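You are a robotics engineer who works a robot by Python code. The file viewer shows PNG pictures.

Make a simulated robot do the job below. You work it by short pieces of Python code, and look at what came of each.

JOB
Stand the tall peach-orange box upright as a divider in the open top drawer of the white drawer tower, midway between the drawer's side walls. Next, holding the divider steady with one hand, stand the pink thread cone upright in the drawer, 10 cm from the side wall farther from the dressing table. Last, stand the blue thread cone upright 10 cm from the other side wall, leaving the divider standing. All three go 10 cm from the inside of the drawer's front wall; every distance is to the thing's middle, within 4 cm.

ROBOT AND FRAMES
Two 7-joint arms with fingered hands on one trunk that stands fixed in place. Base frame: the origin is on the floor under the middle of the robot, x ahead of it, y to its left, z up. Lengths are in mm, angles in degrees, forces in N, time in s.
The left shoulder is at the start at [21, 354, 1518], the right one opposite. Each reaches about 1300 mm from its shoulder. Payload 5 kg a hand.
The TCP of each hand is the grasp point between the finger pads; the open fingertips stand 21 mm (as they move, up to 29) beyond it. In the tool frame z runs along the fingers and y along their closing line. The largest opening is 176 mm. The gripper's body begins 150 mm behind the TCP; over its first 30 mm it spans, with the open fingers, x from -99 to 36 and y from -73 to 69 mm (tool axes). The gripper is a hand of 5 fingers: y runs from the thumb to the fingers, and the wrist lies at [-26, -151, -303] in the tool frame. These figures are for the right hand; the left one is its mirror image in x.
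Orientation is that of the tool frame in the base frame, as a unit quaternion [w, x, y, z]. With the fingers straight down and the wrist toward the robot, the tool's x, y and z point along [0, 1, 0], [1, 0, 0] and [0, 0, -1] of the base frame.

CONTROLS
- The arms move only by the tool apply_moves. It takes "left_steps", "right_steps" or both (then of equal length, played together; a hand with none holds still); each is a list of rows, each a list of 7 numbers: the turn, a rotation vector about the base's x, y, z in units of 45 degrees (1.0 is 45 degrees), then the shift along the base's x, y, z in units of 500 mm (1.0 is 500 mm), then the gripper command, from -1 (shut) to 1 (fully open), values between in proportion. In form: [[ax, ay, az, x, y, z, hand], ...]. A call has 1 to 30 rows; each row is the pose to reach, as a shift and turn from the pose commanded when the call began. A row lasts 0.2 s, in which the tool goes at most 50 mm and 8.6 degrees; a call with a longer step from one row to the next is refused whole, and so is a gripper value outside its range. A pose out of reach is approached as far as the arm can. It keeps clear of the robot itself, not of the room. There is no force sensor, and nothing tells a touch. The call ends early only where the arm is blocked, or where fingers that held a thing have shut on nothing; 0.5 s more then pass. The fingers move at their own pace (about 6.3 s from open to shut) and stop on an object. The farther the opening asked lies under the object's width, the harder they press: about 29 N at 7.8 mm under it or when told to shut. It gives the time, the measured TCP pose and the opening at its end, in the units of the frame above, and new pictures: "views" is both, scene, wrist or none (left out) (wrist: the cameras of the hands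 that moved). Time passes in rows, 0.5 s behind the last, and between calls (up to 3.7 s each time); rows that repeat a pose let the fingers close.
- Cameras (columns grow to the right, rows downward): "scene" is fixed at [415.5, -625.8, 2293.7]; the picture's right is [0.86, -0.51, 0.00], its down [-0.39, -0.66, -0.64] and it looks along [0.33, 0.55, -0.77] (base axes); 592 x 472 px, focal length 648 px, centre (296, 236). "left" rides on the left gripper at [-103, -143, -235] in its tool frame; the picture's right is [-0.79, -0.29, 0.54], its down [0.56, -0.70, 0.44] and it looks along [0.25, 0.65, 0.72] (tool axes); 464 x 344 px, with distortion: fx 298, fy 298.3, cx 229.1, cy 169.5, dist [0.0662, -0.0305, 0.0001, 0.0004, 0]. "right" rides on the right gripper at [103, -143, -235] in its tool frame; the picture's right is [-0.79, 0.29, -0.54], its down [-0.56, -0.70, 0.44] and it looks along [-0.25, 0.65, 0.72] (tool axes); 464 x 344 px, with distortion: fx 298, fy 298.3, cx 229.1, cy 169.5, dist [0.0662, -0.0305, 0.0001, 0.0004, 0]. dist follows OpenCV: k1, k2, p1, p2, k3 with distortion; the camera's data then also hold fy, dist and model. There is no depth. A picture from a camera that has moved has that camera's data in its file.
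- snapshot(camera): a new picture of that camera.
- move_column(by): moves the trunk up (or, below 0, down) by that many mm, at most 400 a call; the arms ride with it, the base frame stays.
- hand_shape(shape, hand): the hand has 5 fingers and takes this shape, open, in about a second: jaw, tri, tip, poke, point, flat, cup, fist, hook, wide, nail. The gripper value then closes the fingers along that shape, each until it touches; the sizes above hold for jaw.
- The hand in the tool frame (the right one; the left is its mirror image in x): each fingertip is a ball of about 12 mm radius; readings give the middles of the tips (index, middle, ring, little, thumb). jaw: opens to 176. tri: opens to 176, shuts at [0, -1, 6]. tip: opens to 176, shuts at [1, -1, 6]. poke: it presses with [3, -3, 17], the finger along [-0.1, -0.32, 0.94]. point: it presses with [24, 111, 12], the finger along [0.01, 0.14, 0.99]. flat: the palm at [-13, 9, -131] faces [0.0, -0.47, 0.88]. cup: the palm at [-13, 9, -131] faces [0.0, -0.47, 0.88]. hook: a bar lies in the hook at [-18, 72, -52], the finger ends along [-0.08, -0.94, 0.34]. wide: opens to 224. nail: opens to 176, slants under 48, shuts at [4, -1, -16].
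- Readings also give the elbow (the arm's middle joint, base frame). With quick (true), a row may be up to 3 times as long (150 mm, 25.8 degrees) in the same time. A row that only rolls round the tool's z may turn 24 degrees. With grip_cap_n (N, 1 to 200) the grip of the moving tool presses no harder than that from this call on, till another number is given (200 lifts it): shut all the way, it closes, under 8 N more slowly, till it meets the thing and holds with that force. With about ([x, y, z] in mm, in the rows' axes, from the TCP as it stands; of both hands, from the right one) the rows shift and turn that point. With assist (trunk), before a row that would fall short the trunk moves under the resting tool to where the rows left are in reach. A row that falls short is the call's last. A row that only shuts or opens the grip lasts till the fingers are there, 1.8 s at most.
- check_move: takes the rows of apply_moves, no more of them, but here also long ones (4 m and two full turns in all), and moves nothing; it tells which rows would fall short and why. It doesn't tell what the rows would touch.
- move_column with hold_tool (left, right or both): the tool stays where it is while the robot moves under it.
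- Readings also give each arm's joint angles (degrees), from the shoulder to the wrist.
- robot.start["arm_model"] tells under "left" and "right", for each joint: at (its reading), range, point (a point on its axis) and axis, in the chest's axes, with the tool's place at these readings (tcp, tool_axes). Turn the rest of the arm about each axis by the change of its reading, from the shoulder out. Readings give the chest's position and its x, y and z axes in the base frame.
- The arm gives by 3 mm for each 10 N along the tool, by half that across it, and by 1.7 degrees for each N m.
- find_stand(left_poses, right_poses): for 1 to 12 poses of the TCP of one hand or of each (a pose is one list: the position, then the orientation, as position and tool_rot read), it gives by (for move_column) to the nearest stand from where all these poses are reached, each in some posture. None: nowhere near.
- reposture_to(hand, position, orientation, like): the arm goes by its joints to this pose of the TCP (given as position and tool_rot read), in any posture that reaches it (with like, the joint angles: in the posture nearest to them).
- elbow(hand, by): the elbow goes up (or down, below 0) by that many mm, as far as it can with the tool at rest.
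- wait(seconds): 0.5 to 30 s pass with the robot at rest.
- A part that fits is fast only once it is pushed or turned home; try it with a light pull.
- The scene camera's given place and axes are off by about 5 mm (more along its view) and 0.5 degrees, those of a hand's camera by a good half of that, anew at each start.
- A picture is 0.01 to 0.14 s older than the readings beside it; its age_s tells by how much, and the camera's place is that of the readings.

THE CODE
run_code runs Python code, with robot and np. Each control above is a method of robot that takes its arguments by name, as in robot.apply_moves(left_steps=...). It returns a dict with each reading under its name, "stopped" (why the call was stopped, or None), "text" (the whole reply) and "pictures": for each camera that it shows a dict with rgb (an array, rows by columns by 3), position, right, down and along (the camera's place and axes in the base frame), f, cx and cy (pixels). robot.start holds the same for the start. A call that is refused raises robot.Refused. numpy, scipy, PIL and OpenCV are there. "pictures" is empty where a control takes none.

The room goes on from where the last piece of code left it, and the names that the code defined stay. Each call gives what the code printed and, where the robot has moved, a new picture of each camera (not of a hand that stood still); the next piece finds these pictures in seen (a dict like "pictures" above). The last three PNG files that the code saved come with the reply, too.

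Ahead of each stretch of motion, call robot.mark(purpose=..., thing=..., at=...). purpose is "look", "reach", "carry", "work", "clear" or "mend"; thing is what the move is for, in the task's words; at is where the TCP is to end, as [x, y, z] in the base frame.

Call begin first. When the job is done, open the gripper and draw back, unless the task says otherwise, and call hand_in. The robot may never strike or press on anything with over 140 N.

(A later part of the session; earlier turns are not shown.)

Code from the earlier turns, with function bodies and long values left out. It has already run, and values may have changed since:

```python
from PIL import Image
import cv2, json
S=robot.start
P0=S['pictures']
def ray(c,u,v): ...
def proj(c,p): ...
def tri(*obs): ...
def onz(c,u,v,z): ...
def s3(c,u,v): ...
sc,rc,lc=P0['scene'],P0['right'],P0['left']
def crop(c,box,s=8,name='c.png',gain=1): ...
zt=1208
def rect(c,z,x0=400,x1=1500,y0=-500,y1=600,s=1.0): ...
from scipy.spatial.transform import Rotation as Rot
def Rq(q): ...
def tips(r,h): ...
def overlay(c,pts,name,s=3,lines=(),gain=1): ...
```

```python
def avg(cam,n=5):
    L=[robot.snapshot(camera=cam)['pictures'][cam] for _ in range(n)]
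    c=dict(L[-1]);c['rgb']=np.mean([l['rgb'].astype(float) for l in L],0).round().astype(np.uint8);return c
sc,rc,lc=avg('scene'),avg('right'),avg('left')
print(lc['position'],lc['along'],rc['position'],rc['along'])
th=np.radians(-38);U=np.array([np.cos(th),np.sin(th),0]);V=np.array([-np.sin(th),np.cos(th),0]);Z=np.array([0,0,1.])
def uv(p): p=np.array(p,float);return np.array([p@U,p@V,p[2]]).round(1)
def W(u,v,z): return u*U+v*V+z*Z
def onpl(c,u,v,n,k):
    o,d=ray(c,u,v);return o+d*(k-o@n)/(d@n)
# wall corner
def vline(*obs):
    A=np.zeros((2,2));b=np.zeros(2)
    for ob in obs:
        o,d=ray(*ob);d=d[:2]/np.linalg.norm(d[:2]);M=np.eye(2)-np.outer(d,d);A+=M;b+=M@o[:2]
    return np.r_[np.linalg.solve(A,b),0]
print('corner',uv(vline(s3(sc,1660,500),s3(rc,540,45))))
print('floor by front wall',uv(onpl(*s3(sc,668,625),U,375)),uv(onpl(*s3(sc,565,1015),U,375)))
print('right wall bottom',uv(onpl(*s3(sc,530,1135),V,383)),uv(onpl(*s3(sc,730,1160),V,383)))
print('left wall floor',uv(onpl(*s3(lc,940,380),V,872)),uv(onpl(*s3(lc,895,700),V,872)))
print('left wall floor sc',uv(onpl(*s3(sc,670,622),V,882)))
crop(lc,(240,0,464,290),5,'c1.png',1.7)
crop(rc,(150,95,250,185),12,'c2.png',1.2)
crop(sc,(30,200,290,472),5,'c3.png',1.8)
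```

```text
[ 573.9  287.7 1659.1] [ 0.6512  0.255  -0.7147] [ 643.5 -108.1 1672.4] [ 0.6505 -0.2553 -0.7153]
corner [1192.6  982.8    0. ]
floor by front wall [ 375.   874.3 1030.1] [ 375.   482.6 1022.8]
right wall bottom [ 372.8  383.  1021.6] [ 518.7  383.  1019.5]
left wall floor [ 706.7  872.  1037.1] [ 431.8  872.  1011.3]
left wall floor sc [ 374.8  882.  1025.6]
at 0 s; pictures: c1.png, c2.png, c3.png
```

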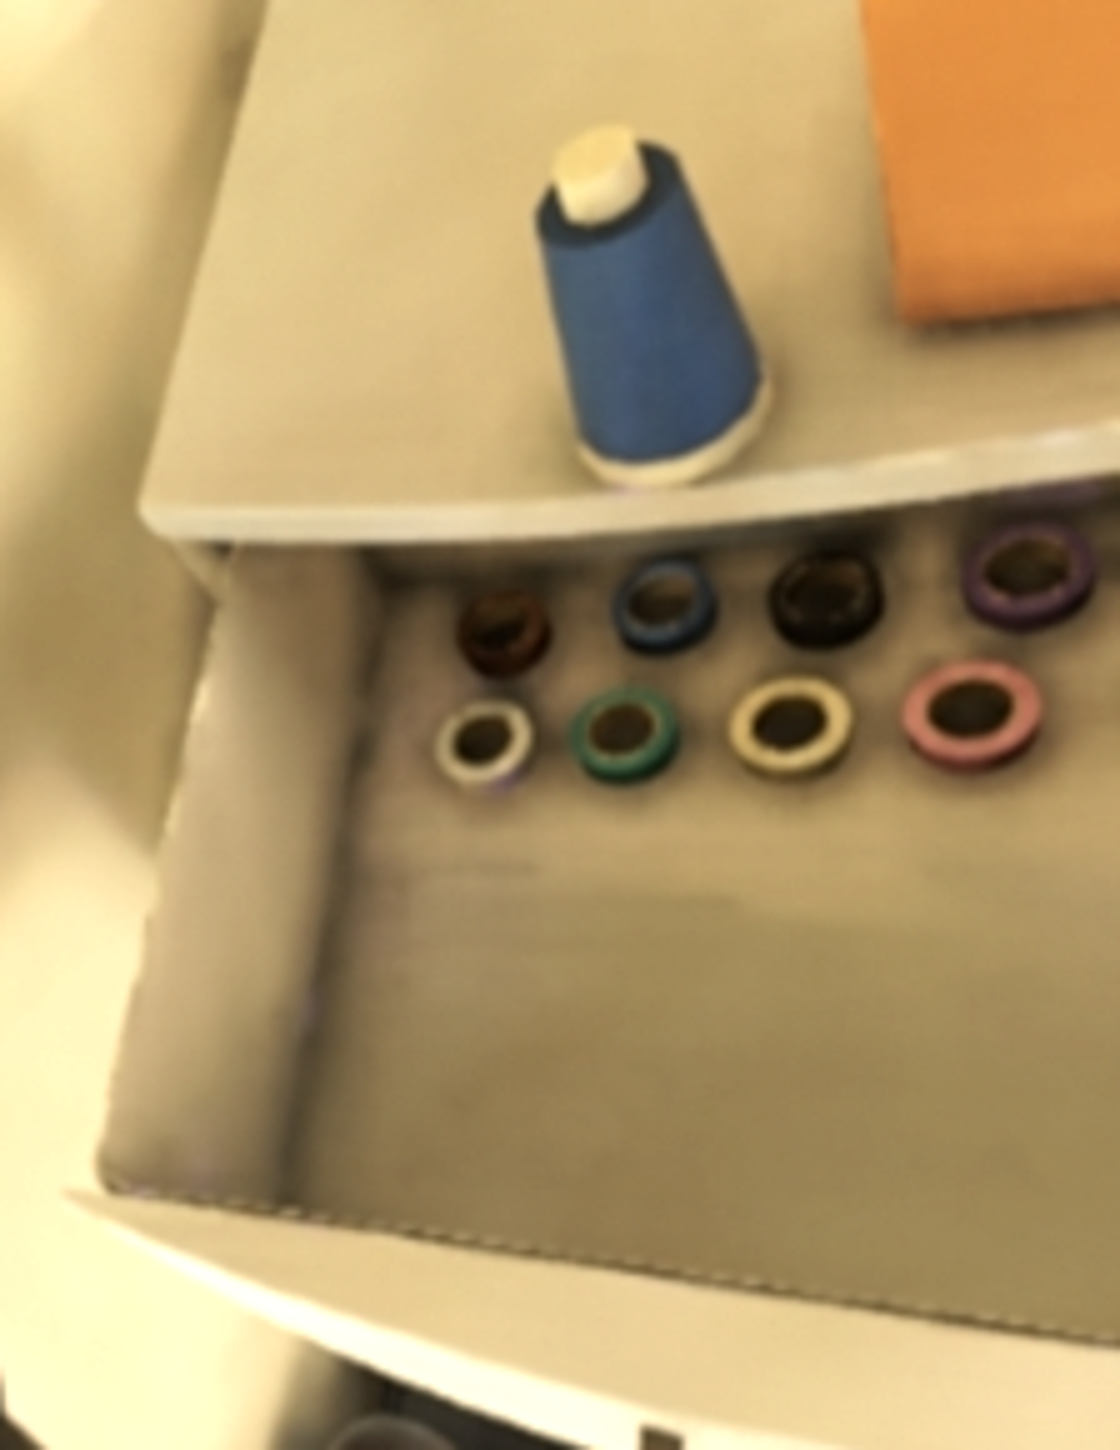

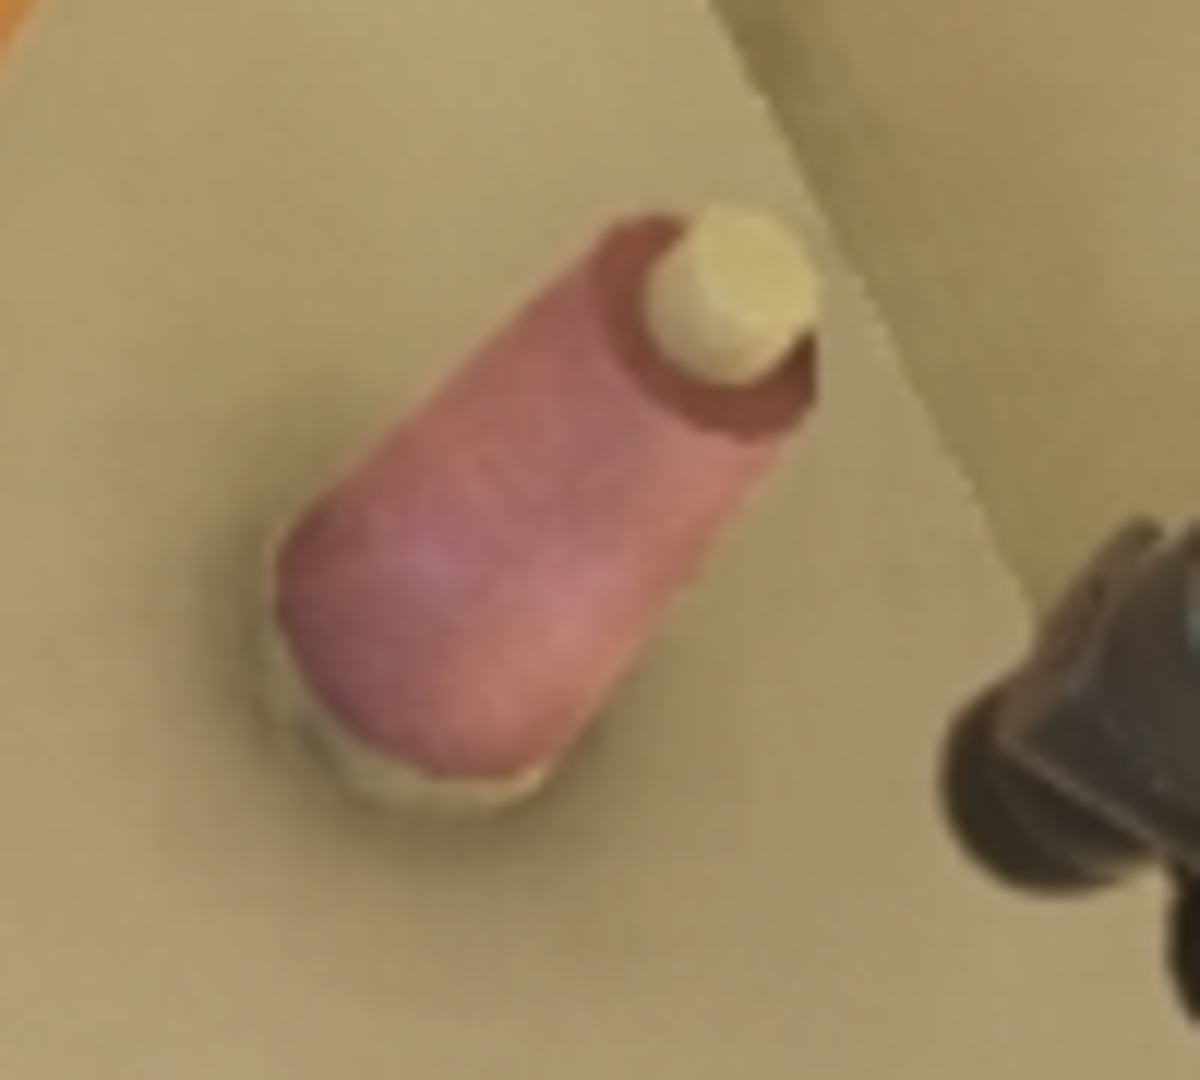

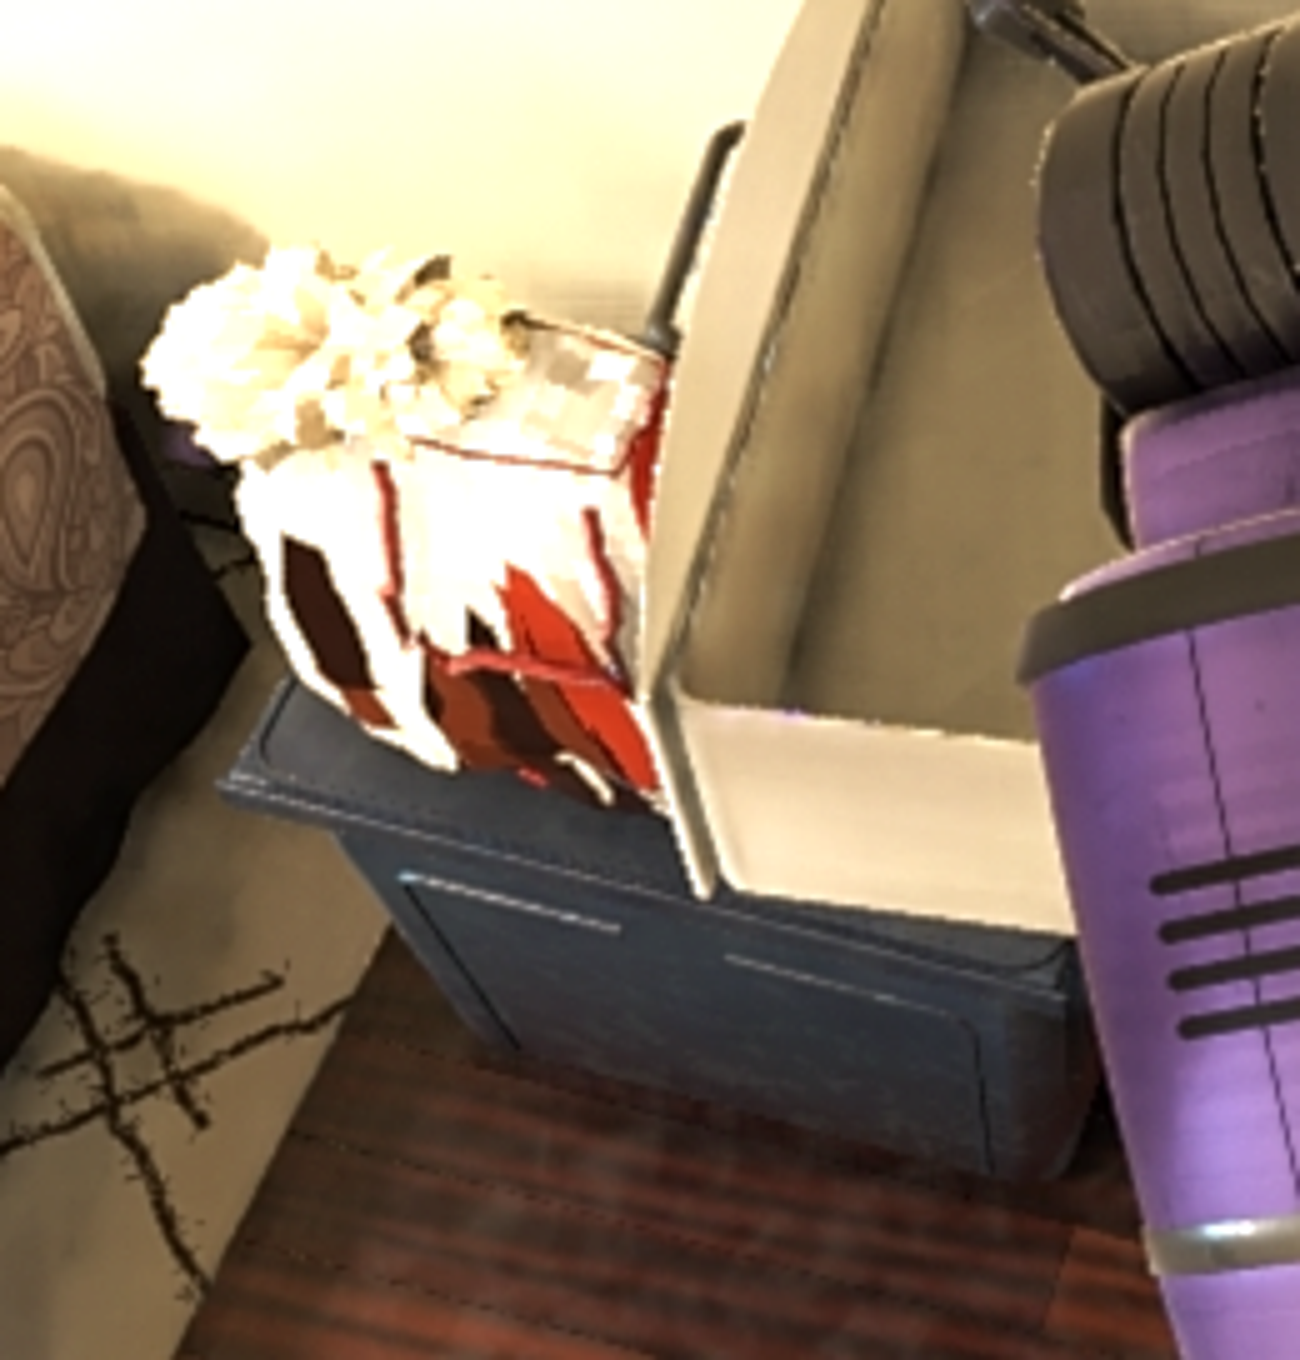

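```python
a,b=onz(*s3(sc,222,1072),550),onz(*s3(sc,730,1200),550);print('nightstand',a,b,np.degrees(np.arctan2(*(b-a)[[1,0]])))
a,b=onz(*s3(sc,325,1158),0),onz(*s3(sc,197,1410),0);print('rug',a,b,np.degrees(np.arctan2(*(a-b)[[1,0]])))
a,b=onz(*s3(rc,205,1030),750),onz(*s3(rc,592,872),750);print('table',a,b,uv(a),uv(b),np.degrees(np.arctan2(*(b-a)[[1,0]])))
from scipy.optimize import least_squares
def corr(c,e):
    # e: rot (camera axes, deg), shift (camera axes)
    M=np.array([c['right'],c['down'],c['along']]).T
    M2=M@Rot.from_rotvec(np.radians(e[:3])).as_matrix()
    d=dict(c);d['right'],d['down'],d['along']=M2.T;d['position']=c['position']+M@e[3:6];return d
init=dict(th=-38,zt=1208,uF=660,uB=1062,vc=631,hw=283,zr=1180,ud=373,dw=249,zf=1025,bx=965,by=12,bth=-45,bl=80.5,bw=29,bh=200,px=1038,py=-168,ph=113,qx=950,qy=145,qh=120)
keys=list(init)
def model(m):
    t=np.radians(m['th']);u=np.array([np.cos(t),np.sin(t),0]);v=np.array([-np.sin(t),np.cos(t),0]);w=lambda a,b,z:a*u+b*v+z*Z
    p={}
    for n,a in(('F',m['uF']),('B',m['uB'])):
        for k,s in(('L',1),('R',-1)): p['t'+n+k]=w(a,m['vc']+s*m['hw'],m['zt'])
    for n,a in(('F',m['ud']),('B',m['ud']+380)):
        for k,s in(('L',1),('R',-1)):
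            p['d'+n+k]=w(a,m['vc']+s*m['dw'],m['zr']);p['f'+n+k]=w(a,m['vc']+s*m['dw'],m['zf'])
    t=np.radians(m['bth']);u=np.array([np.cos(t),np.sin(t),0]);v=np.array([-np.sin(t),np.cos(t),0])
    for n,a in(('F',-1),('B',1)):
        for k,s in(('L',1),('R',-1)):
            p['b0'+n+k]=np.array([m['bx'],m['by'],m['zt']])+a*m['bl']*u+s*m['bw']*v;p['b1'+n+k]=p['b0'+n+k]+m['bh']*Z
    p['p0']=np.array([m['px'],m['py'],m['zt']]);p['p1']=p['p0']+m['ph']*Z
    p['q0']=np.array([m['qx'],m['qy'],m['zt']]);p['q1']=p['q0']+m['qh']*Z
    return p
def cr(x0,y0,s,u,v): return (x0+(u+.5)/s-.5,y0+(v+.5)/s-.5)
T3=lambda u,v:cr(0,0,3,u,v)
OBS=[]
def add(cam,c,L):
    for n,px in L: OBS.append((cam,c,n,px))
C2=lambda u,v:cr(300,150,7,u,v);C3=lambda u,v:cr(140,150,5,u,v);L5=lambda u,v:cr(240,0,5,u,v);R12=lambda u,v:cr(150,95,12,u,v)
tl,tr_=tips(S,'left'),tips(S,'right')
add(0,sc,[('tBR',T3(1580,1171)),('tBL',T3(1520,520)),('tFL',C2(248,44)),(('tFR','tBR'),T3(1140,1120)),('b1FR',C2(205,350)),('b1FL',C2(250,199)),('b1BL',C2(842,315)),('b1BR',C2(811,468)),('p1',C2(1112,872)),('q1',C2(192,243)),
 (('dFL','dBL'),C3(420,73)),(('dFL','dBL'),C2(170,170)),(('dFR','dBR'),C3(160,953)),(('dFR','dBR'),C3(480,991)),(('dFL','dFR'),C3(375,110)),(('dFL','dFR'),C3(130,905)),(('fFL','fFR'),C3(405,320)),(('fFL','fFR'),C3(240,925)),(tl[4],T3(370,412)),(tl[0],T3(652,323)),(tr_[2],T3(1309,944))])
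add(1,rc,[('tBR',T3(793,600)),('tBL',T3(487,14)),('tFR',T3(211,869)),('b1FR',T3(101,90)),('b1BR',T3(527,162)),('b1BL',T3(487,62)),('b0FR',T3(66,407)),('b0BR',T3(393,402)),('b0FL',T3(43,300)),('p1',R12(758,264)),('p0',R12(428,652)),(tr_[0],T3(711,481)),(tr_[1],T3(769,521))])
add(2,lc,[('tFL',L5(138,505)),(('tFL','tBL'),L5(268,5)),('b0FL',L5(903,325)),(('b0FL','b1FL'),L5(862,5)),(('b0FL','b0FR'),L5(1110,303)),('q1',L5(595,157)),('q0',L5(676,420)),(('dFL','dBL'),L5(215,610)),(('dFL','dBL'),L5(108,1120)),(('dFL','dFR'),L5(200,1200)),(('dFL','dFR'),L5(1110,1340)),(('fFL','fBL'),L5(368,680)),(('fFL','fBL'),L5(290,1170)),(tl[0],T3(666,476)),(tl[1],T3(607,517))])
def fit(verbose=True):
    def res(x,out=None):
        m=dict(zip(keys,x));p=model(m);E=x[len(keys):].reshape(3,6);r=[]
        for cam,c,n,px in OBS:
            cc=corr(c,E[cam])
            if isinstance(n,tuple):
                o,d=ray(cc,*px);N=np.cross(p[n[0]]-o,p[n[1]]-o);e=[N@d/np.linalg.norm(N)*c['f']]
            else: e=list(proj(cc,p[n] if isinstance(n,str) else n)-px)
            if out is not None and np.abs(e).max()>1: out.append((cam,n,np.round(e,1)))
            r+=[t/0.6 for t in e]
        sg=np.array([[.4]*3+[5,5,8],[.3]*3+[3]*3,[.3]*3+[3]*3])
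        return np.r_[r,(E/sg).ravel()]
    s=least_squares(res,np.r_[[init[k] for k in keys],np.zeros(18)],loss='soft_l1')
    out=[];res(s.x,out);sd=np.sqrt(np.diag(np.linalg.pinv(s.jac.T@s.jac)))
    m=dict(zip(keys,s.x));E=s.x[len(keys):].reshape(3,6)
    if verbose: print({k:(round(m[k],1),round(d,1)) for k,d in zip(keys,sd)});print(E.round(2));print(out)
    return m,E
np.set_printoptions(suppress=True,legacy='1.25') if int(np.__version__[0])>=2 else np.set_printoptions(suppress=True)
M,E=fit();PT=model(M)
def edges(p):
    L=[]
    for g in('t','d','f','b0','b1'):
        q=[p[g+k] for k in('FL','FR','BR','BL')];L+=[(q[i],q[(i+1)%4]) for i in range(4)]
    return L
def circ(c,r,n=16): 
    q=[c+r*np.array([np.cos(a),np.sin(a),0]) for a in np.linspace(0,2*np.pi,n+1)];return list(zip(q[:-1],q[1:]))
def cones(p): return circ(p['p0'],30)+circ(p['p1'],11)+circ(p['p1']-15*Z,19)+circ(p['q0'],36)+circ(p['q1'],13)+circ(p['q1']-15*Z,23)
for i,(c,n) in enumerate(((sc,'c1.png'),(rc,'c2.png'),(lc,'c3.png'))): overlay(corr(c,E[i]),[],n,3,edges(PT)+cones(PT),1.3)
```

```text
nightstand [333.2 554.1 550. ] [709.4 169.3 550. ] -45.64746744965912
rug [381.1 737.6   0. ] [137.4 505.1   0. ] 43.65267861242708
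table [ 718.8 -222.5  750. ] [ 971.7 -491.2  750. ] [703.4 267.2 750. ] [1068.1  211.2  750. ] -46.735039464896126
{'th': (-37.9, 0.1), 'zt': (1220.8, 2.1), 'uF': (657.6, 1.8), 'uB': (1056.9, 2.4), 'vc': (624.2, 2.2), 'hw': (278.6, 1.1), 'zr': (1188.4, 2.4), 'ud': (373.8, 1.8), 'dw': (247.4, 1.1), 'zf': (1026.1, 4.9), 'bx': (956.8, 1.3), 'by': (7.6, 0.9), 'bth': (-44.7, 0.3), 'bl': (79.6, 0.5), 'bw': (29.1, 0.5), 'bh': (197.9, 1.4), 'px': (1034.0, 2.2), 'py': (-167.4, 1.1), 'ph': (112.9, 2.0), 'qx': (943.5, 1.8), 'qy': (146.5, 1.3), 'qh': (114.5, 1.6)}
[[-0.11 -0.11 -0.56  0.86 -1.34  4.78]
 [ 0.05  0.19  0.11  1.44 -0.99 -3.86]
 [ 0.01  0.05  0.1  -4.22  0.46  3.28]]
[(1, 'tBR', array([1.2, 0.4])), (1, 'b0BR', array([-0.4, -1. ])), (1, 'b0FL', array([0.6, 2. ])), (1, 'p0', array([-1. ,  0.1])), (2, ('dFL', 'dBL'), array([-1.])), (2, ('fFL', 'fBL'), array([-1.3])), (2, array([ 816.9       ,  411.31944183, 1418.05462439]), array([0.1, 1.1]))]
at 0 s; pictures: c1.png, c2.png, c3.png
```

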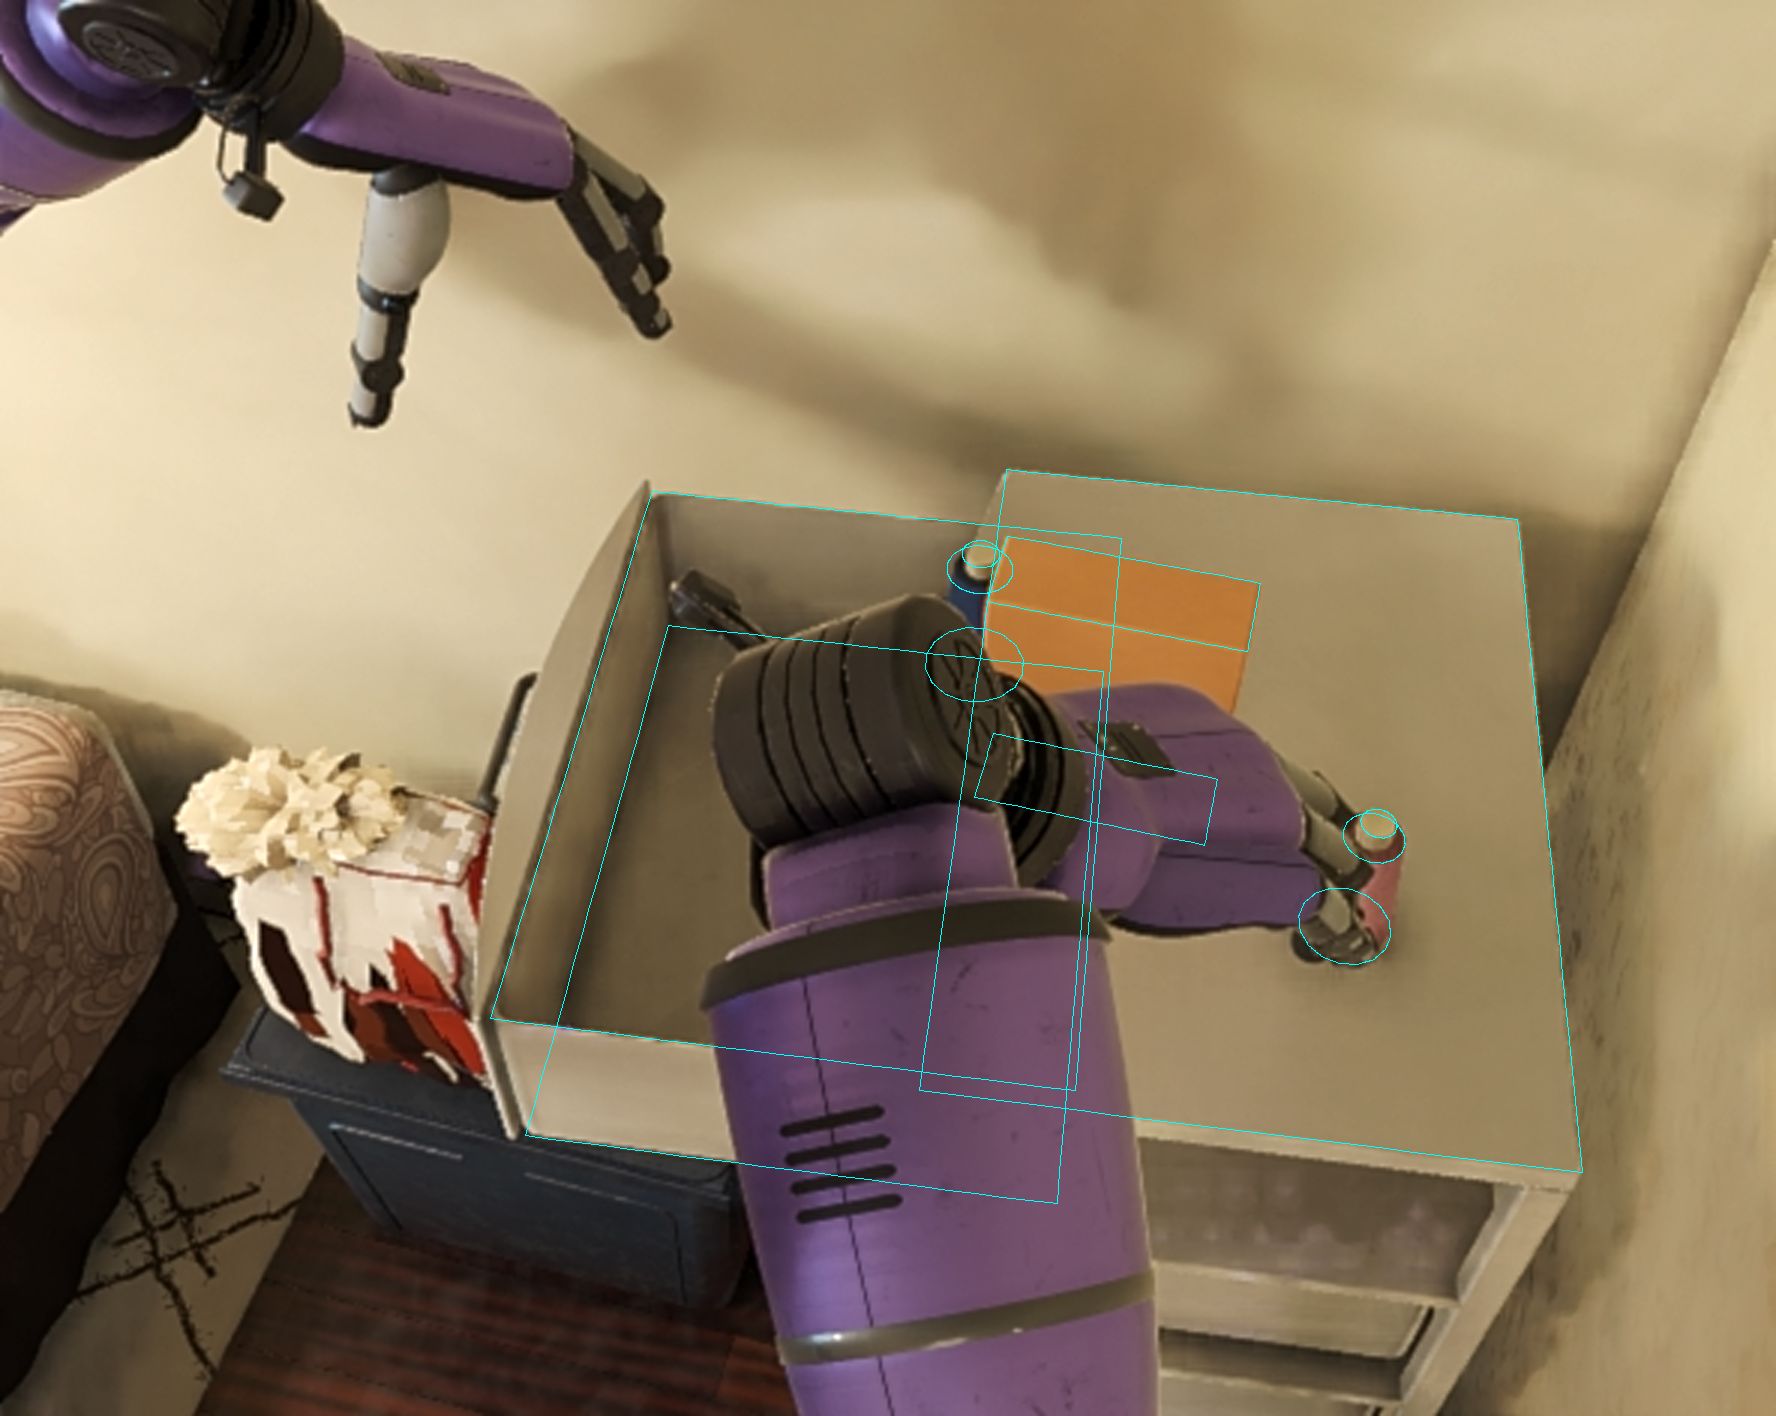

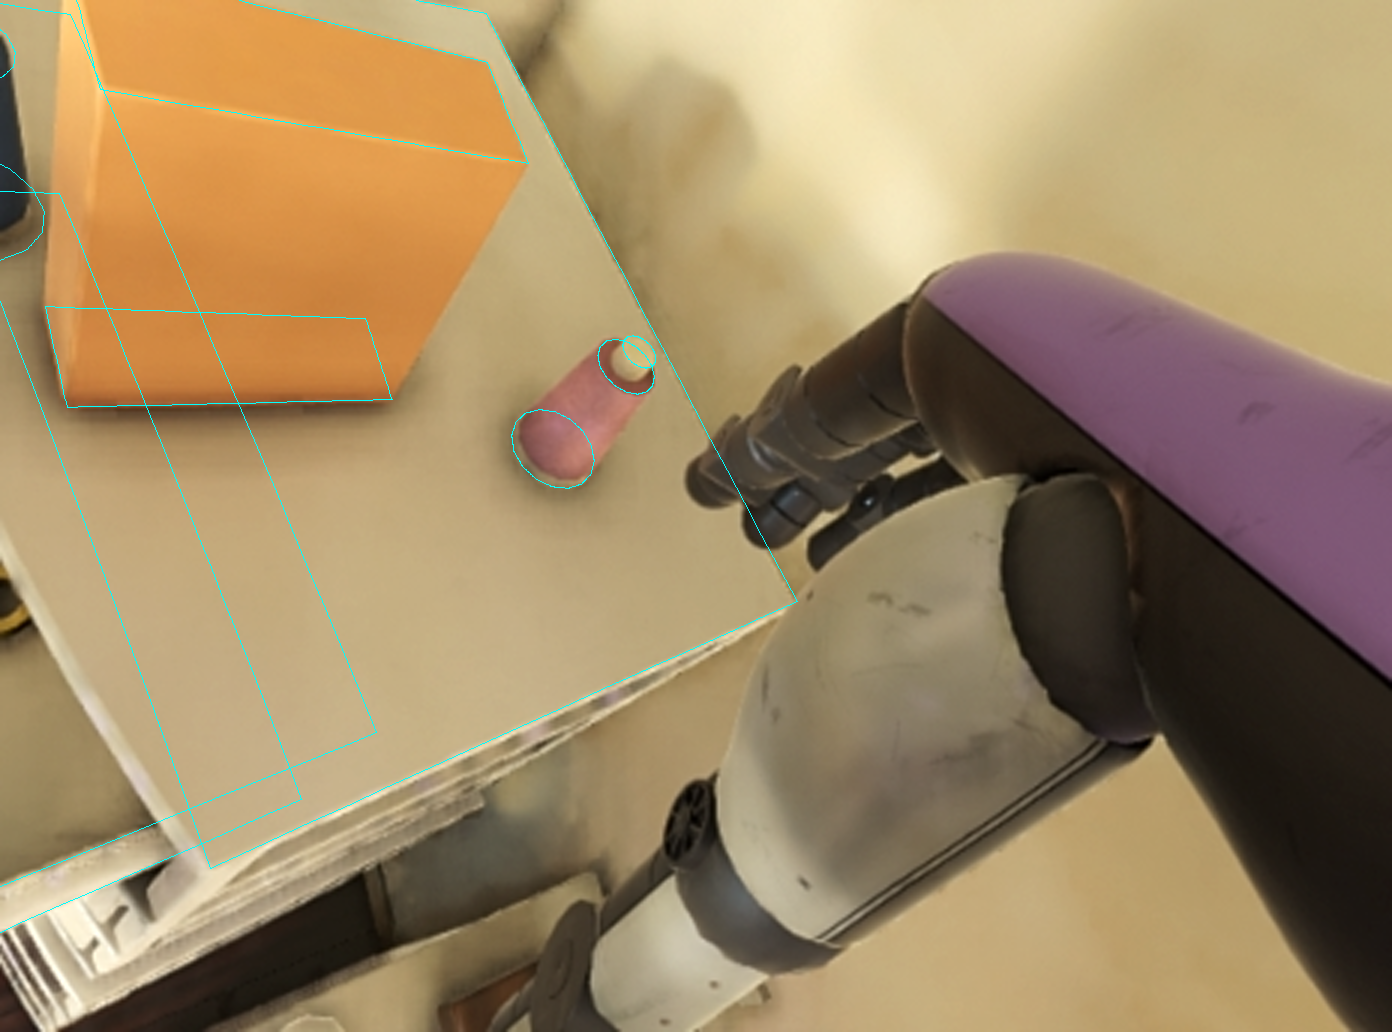

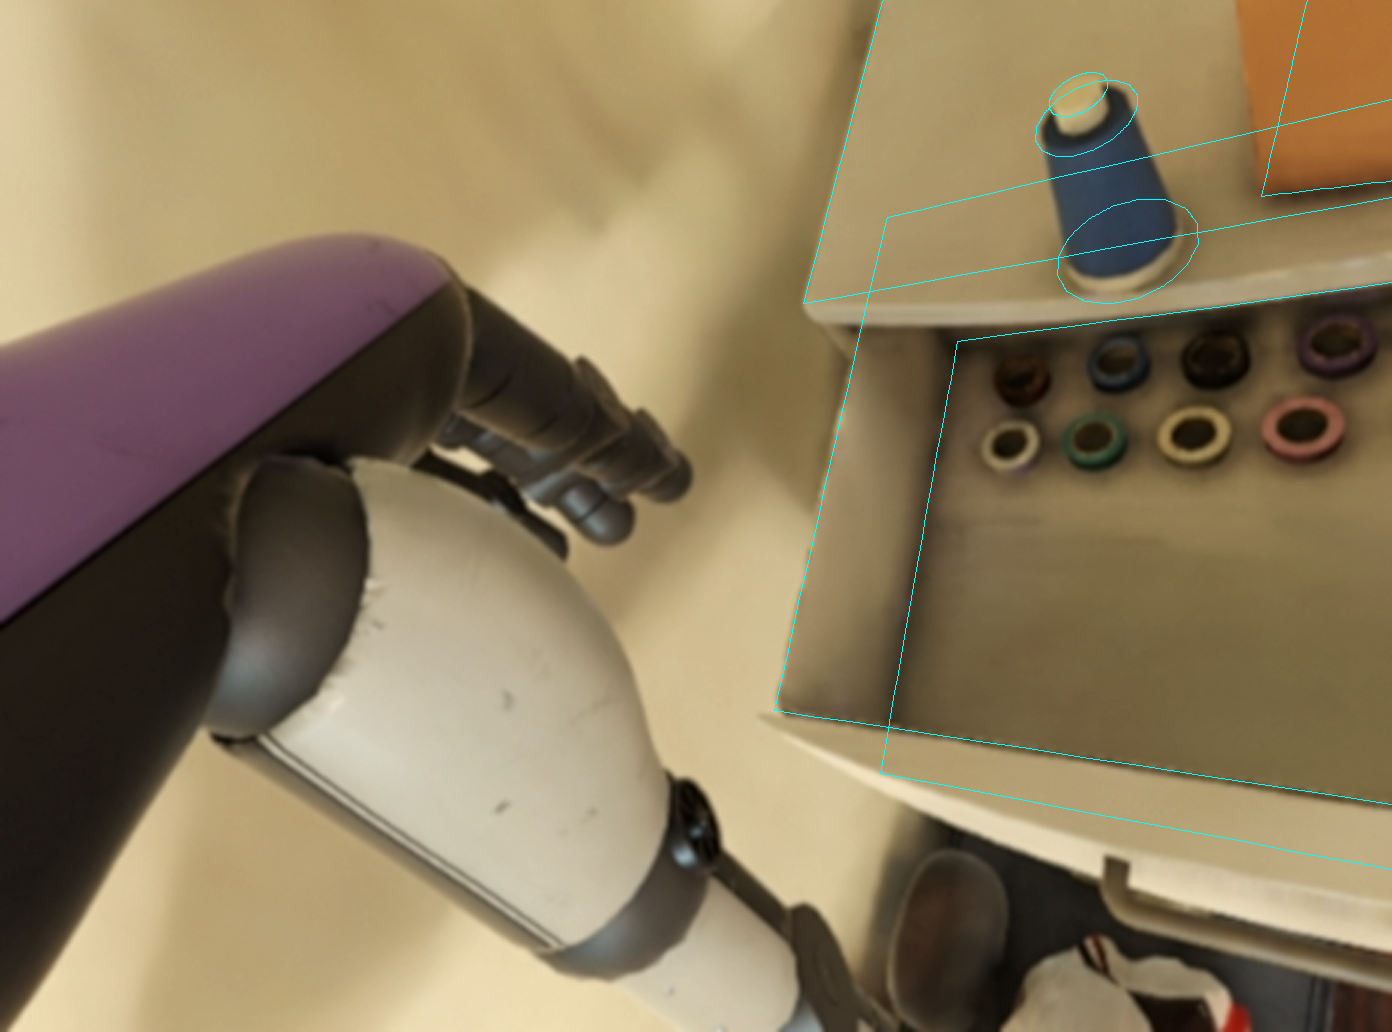

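```python
scc=corr(sc,E[0])
RL=Rq(S['left_tool_rot']);pL=np.array(S['left_position'])
for n,u,v,x in [('knuckle',572,170,-15),('pip',622,270,-12),('dip',640,300,-12),('thumb base',408,185,-15),('bulgeL',358,240,-10),('bulgeR',450,225,-10),('tj1',388,298,-5),('tj2',378,372,-3),('palm edge',500,190,-35),('back',450,70,30),('wristring',300,70,0),('cam',252,195,-110)]:
    ax=RL.apply([1,0,0]);print(n,RL.inv().apply(onpl(scc,*T3(u,v),ax,pL@ax+x)-pL).round())
AM=S['arm_model'];CP=np.array(S['chest position']);CA=np.array(S['chest axes']).T
def fk(h,q):
    a=AM[h];R=np.eye(3);t=np.zeros(3);pts=[]
    for i in range(7):
        p=np.array(a['point'][i]);ax=np.array(a['axis'][i]);ax=ax/np.linalg.norm(ax)
        pts.append(CP+CA@(R@p+t))
        r=Rot.from_rotvec(ax*np.radians(q[i]-a['at'][i])).as_matrix()
        t=t+R@(p-r@p);R=R@r
    return CP+CA@(R@np.array(a['tcp'])+t),Rot.from_matrix(CA@R@np.array(a['tool_axes']).T),np.array(pts)
for h in('left','right'):
    p,R,pts=fk(h,S[h+'_joint angles']);print(p.round(1),S[h+'_position'],R.as_quat().round(3),pts[3].round(),R.inv().apply(pts[5]-S[h+'_position']).round(),R.inv().apply(np.array(S[h+'_position'])-p).round(1))
```

```text
knuckle [ -15.   56. -138.]
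pip [-12.  83. -48.]
dip [-12.  93. -19.]
thumb base [ -15.  -48. -164.]
bulgeL [ -10.  -84. -134.]
bulgeR [ -10.  -26. -124.]
tj1 [ -5. -73. -82.]
tj2 [ -3. -91. -27.]
palm edge [ -35.    2. -155.]
back [  30.    4. -201.]
wristring [  -0.  -91. -247.]
cam [-110. -153. -254.]
[ 695.7  390.2 1434.9] [716.5, 392.0, 1424.9] [0.707 0.707 0.006 0.003] [ 355.  719. 1440.] [  24. -171. -313.] [ 1.8 20.6 10.3]
[ 766.  -211.1 1449.6] [785.9, -211.1, 1437.9] [0.707 0.707 0.004 0.006] [ 445. -619. 1549.] [ -26. -170. -315.] [ 0.  19.7 12. ]
at 0 s; pictures: none, as the robot has not moved
```

```python
th=np.radians(M['th']);U=np.array([np.cos(th),np.sin(th),0]);V=np.array([-np.sin(th),np.cos(th),0])
R0=Rot.from_matrix(np.array([[0,1,0],[1,0,0],[0,0,-1.]]).T)
def ori(yaw,tilt=0,roll=0): return Rot.from_euler('z',yaw,degrees=True)*Rot.from_euler('y',-tilt,degrees=True)*Rot.from_euler('x',-roll,degrees=True)*R0
CMD={h:(np.array(S[h+'_position']),Rq(S[h+'_tool_rot']),176.) for h in('left','right')}
def g(w): return float(np.clip(w/88-1,-1,1))
def rows(h,poses):
    p0,r0,_=CMD[h]
    return [[*map(float,(r*r0.inv()).as_rotvec(degrees=True)/45),*map(float,(np.array(p)-p0)/500),g(w)] for p,r,w in poses]
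A=lambda *a:np.array(a,float)
Lbox=(A(967.5,-3,1385),ori(45.3,0,15),100)
Ldiv=(W(489,624,1190),ori(52.1,0,15),100)
Lpk=(A(1034,-167,1300),ori(-28,8,0),80)
Lpl=(W(476,765,1106),ori(-32,8,0),80)
up=lambda P,dz:(P[0]+dz*Z,P[1],P[2])
Rwait=(A(590,-400,1370),ori(30,5,0),100)
Rhold=(W(474,624,1195),ori(52.1,15,0),100)
Rbl=(A(943.5,146.5,1300),ori(35,0,0),80)
Rpl=(W(474,479,1106),ori(35,0,0),80)
Lend=(A(650,450,1400),ori(-10,8,0),80)
seq=[(up(Lbox,80),Rwait),(Lbox,Rwait),(up(Ldiv,230),Rwait),(Ldiv,Rwait),(up(Ldiv,120),Rwait),(up(Lpk,80),Rwait),(Lpk,Rwait),(up(Lpl,300),Rwait),(up(Lpl,300),up(Rhold,80)),(up(Lpl,300),Rhold),(Lpl,Rhold),(up(Lpl,200),Rhold),(Lend,Rhold),(Lend,up(Rhold,150)),(Lend,up(Rbl,80)),(Lend,Rbl),(Lend,up(Rpl,250)),(Lend,Rpl)]
for sub in (seq[:8],[seq[0]]+seq[7:]):
    try:
        r=robot.check_move(left_steps=rows('left',[s[0] for s in sub]),right_steps=rows('right',[s[1] for s in sub]));print(r['text'])
    except robot.Refused as e: print('ref',e)
OFF=A(0,20,11)
def ik(h,q,p,R):
    lo,hi=np.array(AM[h]['range']).T;q0=np.clip(np.array(q,float),lo+.01,hi-.01)
    def f(x):
        pp,RR,_=fk(h,x);return np.r_[pp+RR.apply(OFF)-p,(RR*R.inv()).as_rotvec()*400,(x-q0)*0.05,0.25*((x-(lo+hi)/2)/(hi-lo)*2)**4]
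    s=least_squares(f,q0,bounds=(lo,hi));return s.x,np.linalg.norm(s.fun[:6])
for i,h in enumerate(('left','right')):
    q=S[h+'_joint angles'];prev=CMD[h]
    for s in seq:
        P=s[i]
        if P is prev: continue
        for t in np.linspace(0,1,5)[1:]:
            q,e=ik(h,q,prev[0]+(P[0]-prev[0])*t,Rot.from_rotvec((P[1]*prev[1].inv()).as_rotvec()*t)*prev[1])
        prev=P;pts=fk(h,q)[2];print(h,P[0].round(),q.round(),round(e,1),'elb',pts[3].round(),'wr',pts[5].round())
```

```text
every row is in reach
left fingertips at the last pose, as now bent (base frame): [[922.0, 247.0, 1415.0], [938.0, 273.0, 1414.0], [953.0, 297.0, 1421.0], [961.0, 324.0, 1452.0], [759.0, 362.0, 1389.0]]
right fingertips at the last pose, as now bent (base frame): [[670.0, -341.0, 1374.0], [685.0, -367.0, 1373.0], [700.0, -392.0, 1380.0], [708.0, -418.0, 1412.0], [502.0, -451.0, 1358.0]]
every row is in reach
left fingertips at the last pose, as now bent (base frame): [[744.0, 421.0, 1409.0], [749.0, 450.0, 1408.0], [754.0, 479.0, 1415.0], [751.0, 507.0, 1446.0], [549.0, 466.0, 1383.0]]
right fingertips at the last pose, as now bent (base frame): [[742.0, 152.0, 1101.0], [760.0, 128.0, 1100.0], [777.0, 104.0, 1107.0], [790.0, 80.0, 1139.0], [584.0, 28.0, 1103.0]]
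left [ 968.   -3. 1465.] [  92.   -5.  -57.   55.   30. -107.   90.] 0.0 elb [ 514.  276. 1557.] wr [ 772.  -49. 1761.]
left [ 968.   -3. 1385.] [  86.   -3.  -59.   60.   29. -105.   94.] 0.0 elb [ 518.  293. 1502.] wr [ 772.  -49. 1681.]
left [ 769.  191. 1420.] [ 100.   28.  -78.  106.   63. -115.  124.] 0.0 elb [ 471.  557. 1604.] wr [ 580.  122. 1716.]
left [ 769.  191. 1190.] [  86.   30.  -89.  111.   49. -105.  133.] 0.0 elb [ 472.  571. 1488.] wr [ 580.  122. 1486.]
left [ 769.  191. 1310.] [  94.   30.  -84.  110.   58. -110.  129.] 0.0 elb [ 473.  568. 1552.] wr [ 580.  122. 1606.]
left [1034. -167. 1380.] [ 96.  -9. -77.  35.  71. -58.  18.] 0.1 elb [ 506.  241. 1578.] wr [ 858.  -44. 1667.]
left [1034. -167. 1300.] [ 91.  -7. -80.  39.  68. -54.  22.] 0.0 elb [ 513.  258. 1534.] wr [ 859.  -44. 1587.]
left [ 846.  311. 1406.] [ 92.  53. -72.  98.  83. -65.  14.] 0.0 elb [ 350.  731. 1539.] wr [ 679.  446. 1693.]
left [ 846.  311. 1406.] [ 92.  53. -72.  98.  83. -65.  14.] 0.0 elb [ 350.  731. 1539.] wr [ 679.  446. 1693.]
left [ 846.  311. 1406.] [ 92.  53. -72.  98.  83. -65.  14.] 0.0 elb [ 350.  731. 1539.] wr [ 679.  446. 1693.]
left [ 846.  311. 1106.] [ 72.  55. -80. 100.  66. -43.  18.] 0.0 elb [ 325.  741. 1424.] wr [ 679.  446. 1393.]
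left [ 846.  311. 1306.] [ 85.  55. -74. 101.  78. -58.  16.] 0.0 elb [ 337.  742. 1499.] wr [ 679.  446. 1593.]
left [ 650.  450. 1400.] [ 92.  79. -68. 129.  76. -74.  42.] 0.0 elb [ 152.  837. 1536.] wr [ 445.  513. 1687.]
right [ 590. -400. 1370.] [  77.   80.  -55.  131.  -92.   69. -158.] 0.0 elb [ 136. -841. 1514.] wr [ 432. -521. 1668.]
right [ 757.  201. 1275.] [  78.   14.  -73.   96. -126.   59. -149.] 0.0 elb [ 505. -441. 1421.] wr [ 627.  -10. 1534.]
right [ 757.  201. 1195.] [  73.   15.  -76.   96. -131.   54. -149.] 0.0 elb [ 493. -446. 1378.] wr [ 627.  -10. 1454.]
right [ 757.  201. 1345.] [  82.   13.  -71.   95. -121.   62. -150.] 0.0 elb [ 513. -435. 1464.] wr [ 627.  -10. 1604.]
right [ 944.  146. 1380.] [  94.   -3.  -70.   50. -111.   72. -163.] 0.0 elb [ 517. -297. 1562.] wr [ 819.   27. 1694.]
right [ 944.  146. 1300.] [  89.   -1.  -73.   54. -113.   68. -161.] 0.0 elb [ 520. -312. 1516.] wr [ 819.   27. 1614.]
right [ 668.   86. 1356.] [  89.   17.  -71.  107. -115.   85. -128.] 0.0 elb [ 508. -470. 1524.] wr [ 544.  -33. 1670.]
right [ 668.   86. 1106.] [  74.   20.  -84.  109. -134.   73. -125.] 0.0 elb [ 484. -490. 1385.] wr [ 544.  -33. 1420.]
at 0 s; pictures: scene
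```

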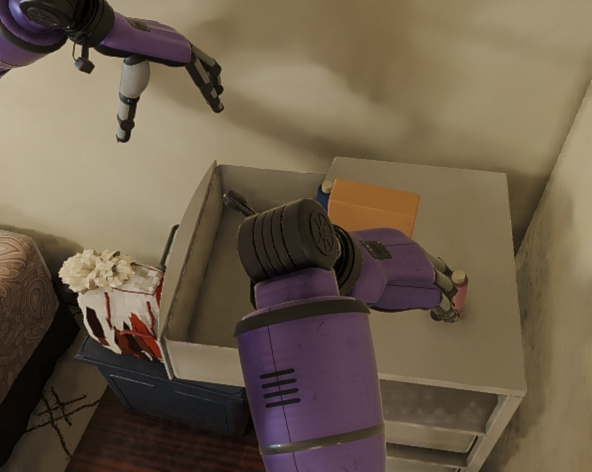

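```python
def lerp(a,b,t): return (a[0]+(b[0]-a[0])*t,Rot.from_rotvec((b[1]*a[1].inv()).as_rotvec()*t)*a[1],a[2]+(b[2]-a[2])*t)
def dist(a,b): return max(np.linalg.norm(b[0]-a[0]),np.degrees((b[1]*a[1].inv()).magnitude())*50/8.6)
def path(h,wps,step=42,blend=60,n=None,ramp=2.0,start=None,ramp_out=None):
    Pn=[start or CMD[h]]+list(wps);D=[Pn[0]]
    for i in range(1,len(Pn)):
        if i<len(Pn)-1:
            b=blend[i-1] if hasattr(blend,'__len__') else blend
            a=lerp(Pn[i],Pn[i-1],min(.5,b/max(dist(Pn[i],Pn[i-1]),1e-6)));c=lerp(Pn[i],Pn[i+1],min(.5,b/max(dist(Pn[i],Pn[i+1]),1e-6)))
            s=D[-1];D+=[lerp(s,a,t) for t in np.linspace(0,1,21)[1:]]
            D+=[lerp(lerp(a,Pn[i],t),lerp(Pn[i],c,t),t) for t in np.linspace(0,1,21)[1:]]
        else:
            s=D[-1];D+=[lerp(s,Pn[i],t) for t in np.linspace(0,1,21)[1:]]
    L=np.r_[0,np.cumsum([dist(a,b)+1e-9 for a,b in zip(D[:-1],D[1:])])]
    ro=ramp_out or ramp
    prof=lambda n:np.minimum(1,np.minimum((np.arange(n)+.6)/ramp,(n-np.arange(n)-.5)/ro))
    if n is None:
        n=1
        while L[-1]*prof(n).max()/prof(n).sum()>step: n+=1
    s=np.cumsum(prof(n))/prof(n).sum()*L[-1];out=[]
    for x in s:
        k=min(np.searchsorted(L,x),len(L)-1);out.append(lerp(D[k-1],D[k],min(1,(x-L[k-1])/(L[k]-L[k-1]))))
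    return out
LAST={}
def show(r,hs=('left','right')):
    print('t',r['time'],'stopped',r['stopped'],'chest',r['chest position'])
    for h in hs:
        print(h,r[h+'_position'],'err',(np.array(r[h+'_position'])-CMD[h][0]).round(1),(Rq(r[h+'_tool_rot'])*CMD[h][1].inv()).as_rotvec(degrees=True).round(1),'w',r[h+'_gripper_width'],'q',r[h+'_joint angles'],'elb',r[h+'_elbow'],'\n  tips',r[h+'_fingertips'])
def go(left=None,right=None,check=False,**kw):
    d={h:p for h,p in(('left',left),('right',right)) if p}
    n=max(len(p) for p in d.values());d={h:p+[p[-1]]*(n-len(p)) for h,p in d.items()}
    args={h+'_steps':rows(h,p) for h,p in d.items()}
    c=robot.check_move(**args)['text']
    if check or not c.startswith('every row'): print(n,'rows:',c);return None
    r=robot.apply_moves(**args,**kw)
    for h,p in d.items(): CMD[h]=p[-1]
    LAST['r']=r;show(r,list(d))
    if r['stopped']: print(r['text'])
    return r
bdir=A(np.cos(np.radians(M['bth'])),np.sin(np.radians(M['bth'])),0)
Lbox=(A(M['bx'],M['by'],1385)+18*bdir,ori(45.3,0,20),100)
Lpre=(Lbox[0]+85*Z-30*bdir,Lbox[1],100)
mid=lerp(CMD['left'],Lpre,.55);mid=(A(mid[0][0],mid[0][1],1480),mid[1],mid[2])
pl=path('left',[mid,Lpre],blend=150)
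Rwait=(A(610,-390,1380),ori(30,8,0),105)
pr=path('right',[Rwait],n=len(pl)-3)
robot.mark(purpose='reach',thing='tall peach-orange box',at=Lbox[0].round().tolist())
r=go(pl,pr)
```

```text
t 3.9 stopped None chest [23.1, -0.6, 1517.3]
left [947.3, 15.9, 1470.5] err [-1.  -0.2  0.5] [ 0.2 -0.  -0.2] w 90.9 q [96.4, 6.3, -69.7, 71.2, 45.7, -103.6, 104.0] elb [515.4, 375.6, 1586.6] 
  tips [[-10.8, 54.6, 6.6], [19.4, 58.5, 6.4], [47.8, 64.3, 0.1], [75.2, 67.2, -21.0], [-0.5, -56.6, 5.0]]
right [607.0, -391.8, 1381.4] err [-3.  -1.8  1.4] [-0.2 -0.1 -0.2] w 104.1 q [74.9, 78.6, -51.9, 131.6, -95.6, 67.4, -155.2] elb [150.2, -838.9, 1509.5] 
  tips [[10.2, 65.0, 7.0], [-18.4, 64.3, 6.7], [-47.4, 65.3, -0.4], [-74.3, 69.7, -21.2], [0.6, -65.8, 4.4]]
at 4 s; pictures: scene, right, left
```

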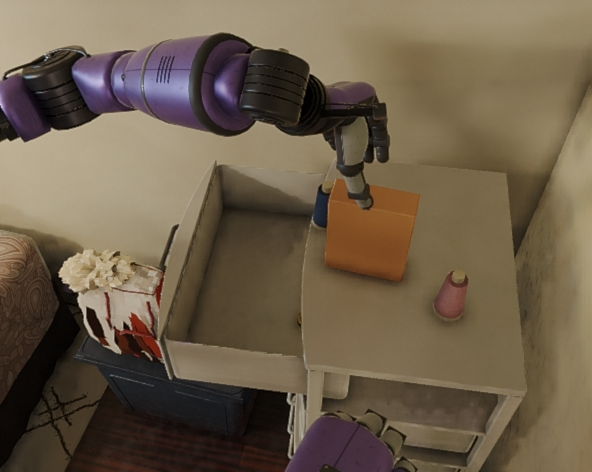

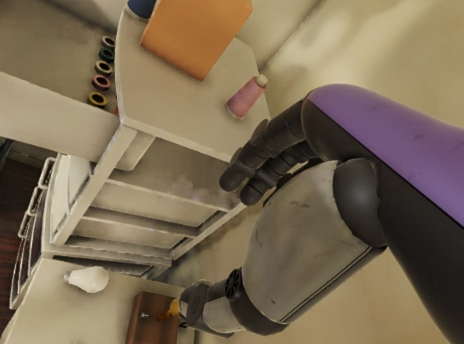

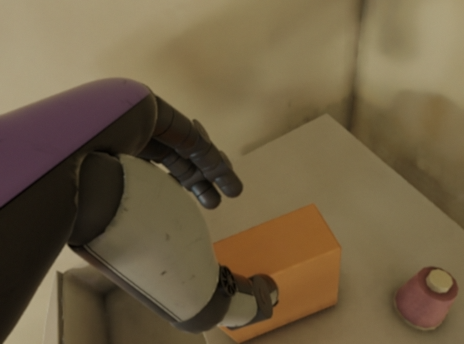

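```python
sc1,rc1,lc1=avg('scene'),avg('right'),avg('left');r1=robot.snapshot(camera='scene');print(r1['text'])
def cones(p): return sum([circ(p[k+'0'],30)+circ(p[k+'1'],11)+circ(p[k+'1']-15*Z,19) for k in 'pq'],[])
for i,(c,n) in enumerate(((sc1,'c1.png'),(rc1,'c2.png'),(lc1,'c3.png'))): overlay(corr(c,E[i]),list(tips(r,'left'))+list(tips(r,'right')),n,3,edges(PT)+cones(PT),1.3)
```

```text
taken
at 4 s; pictures: c1.png, c2.png, c3.png
```

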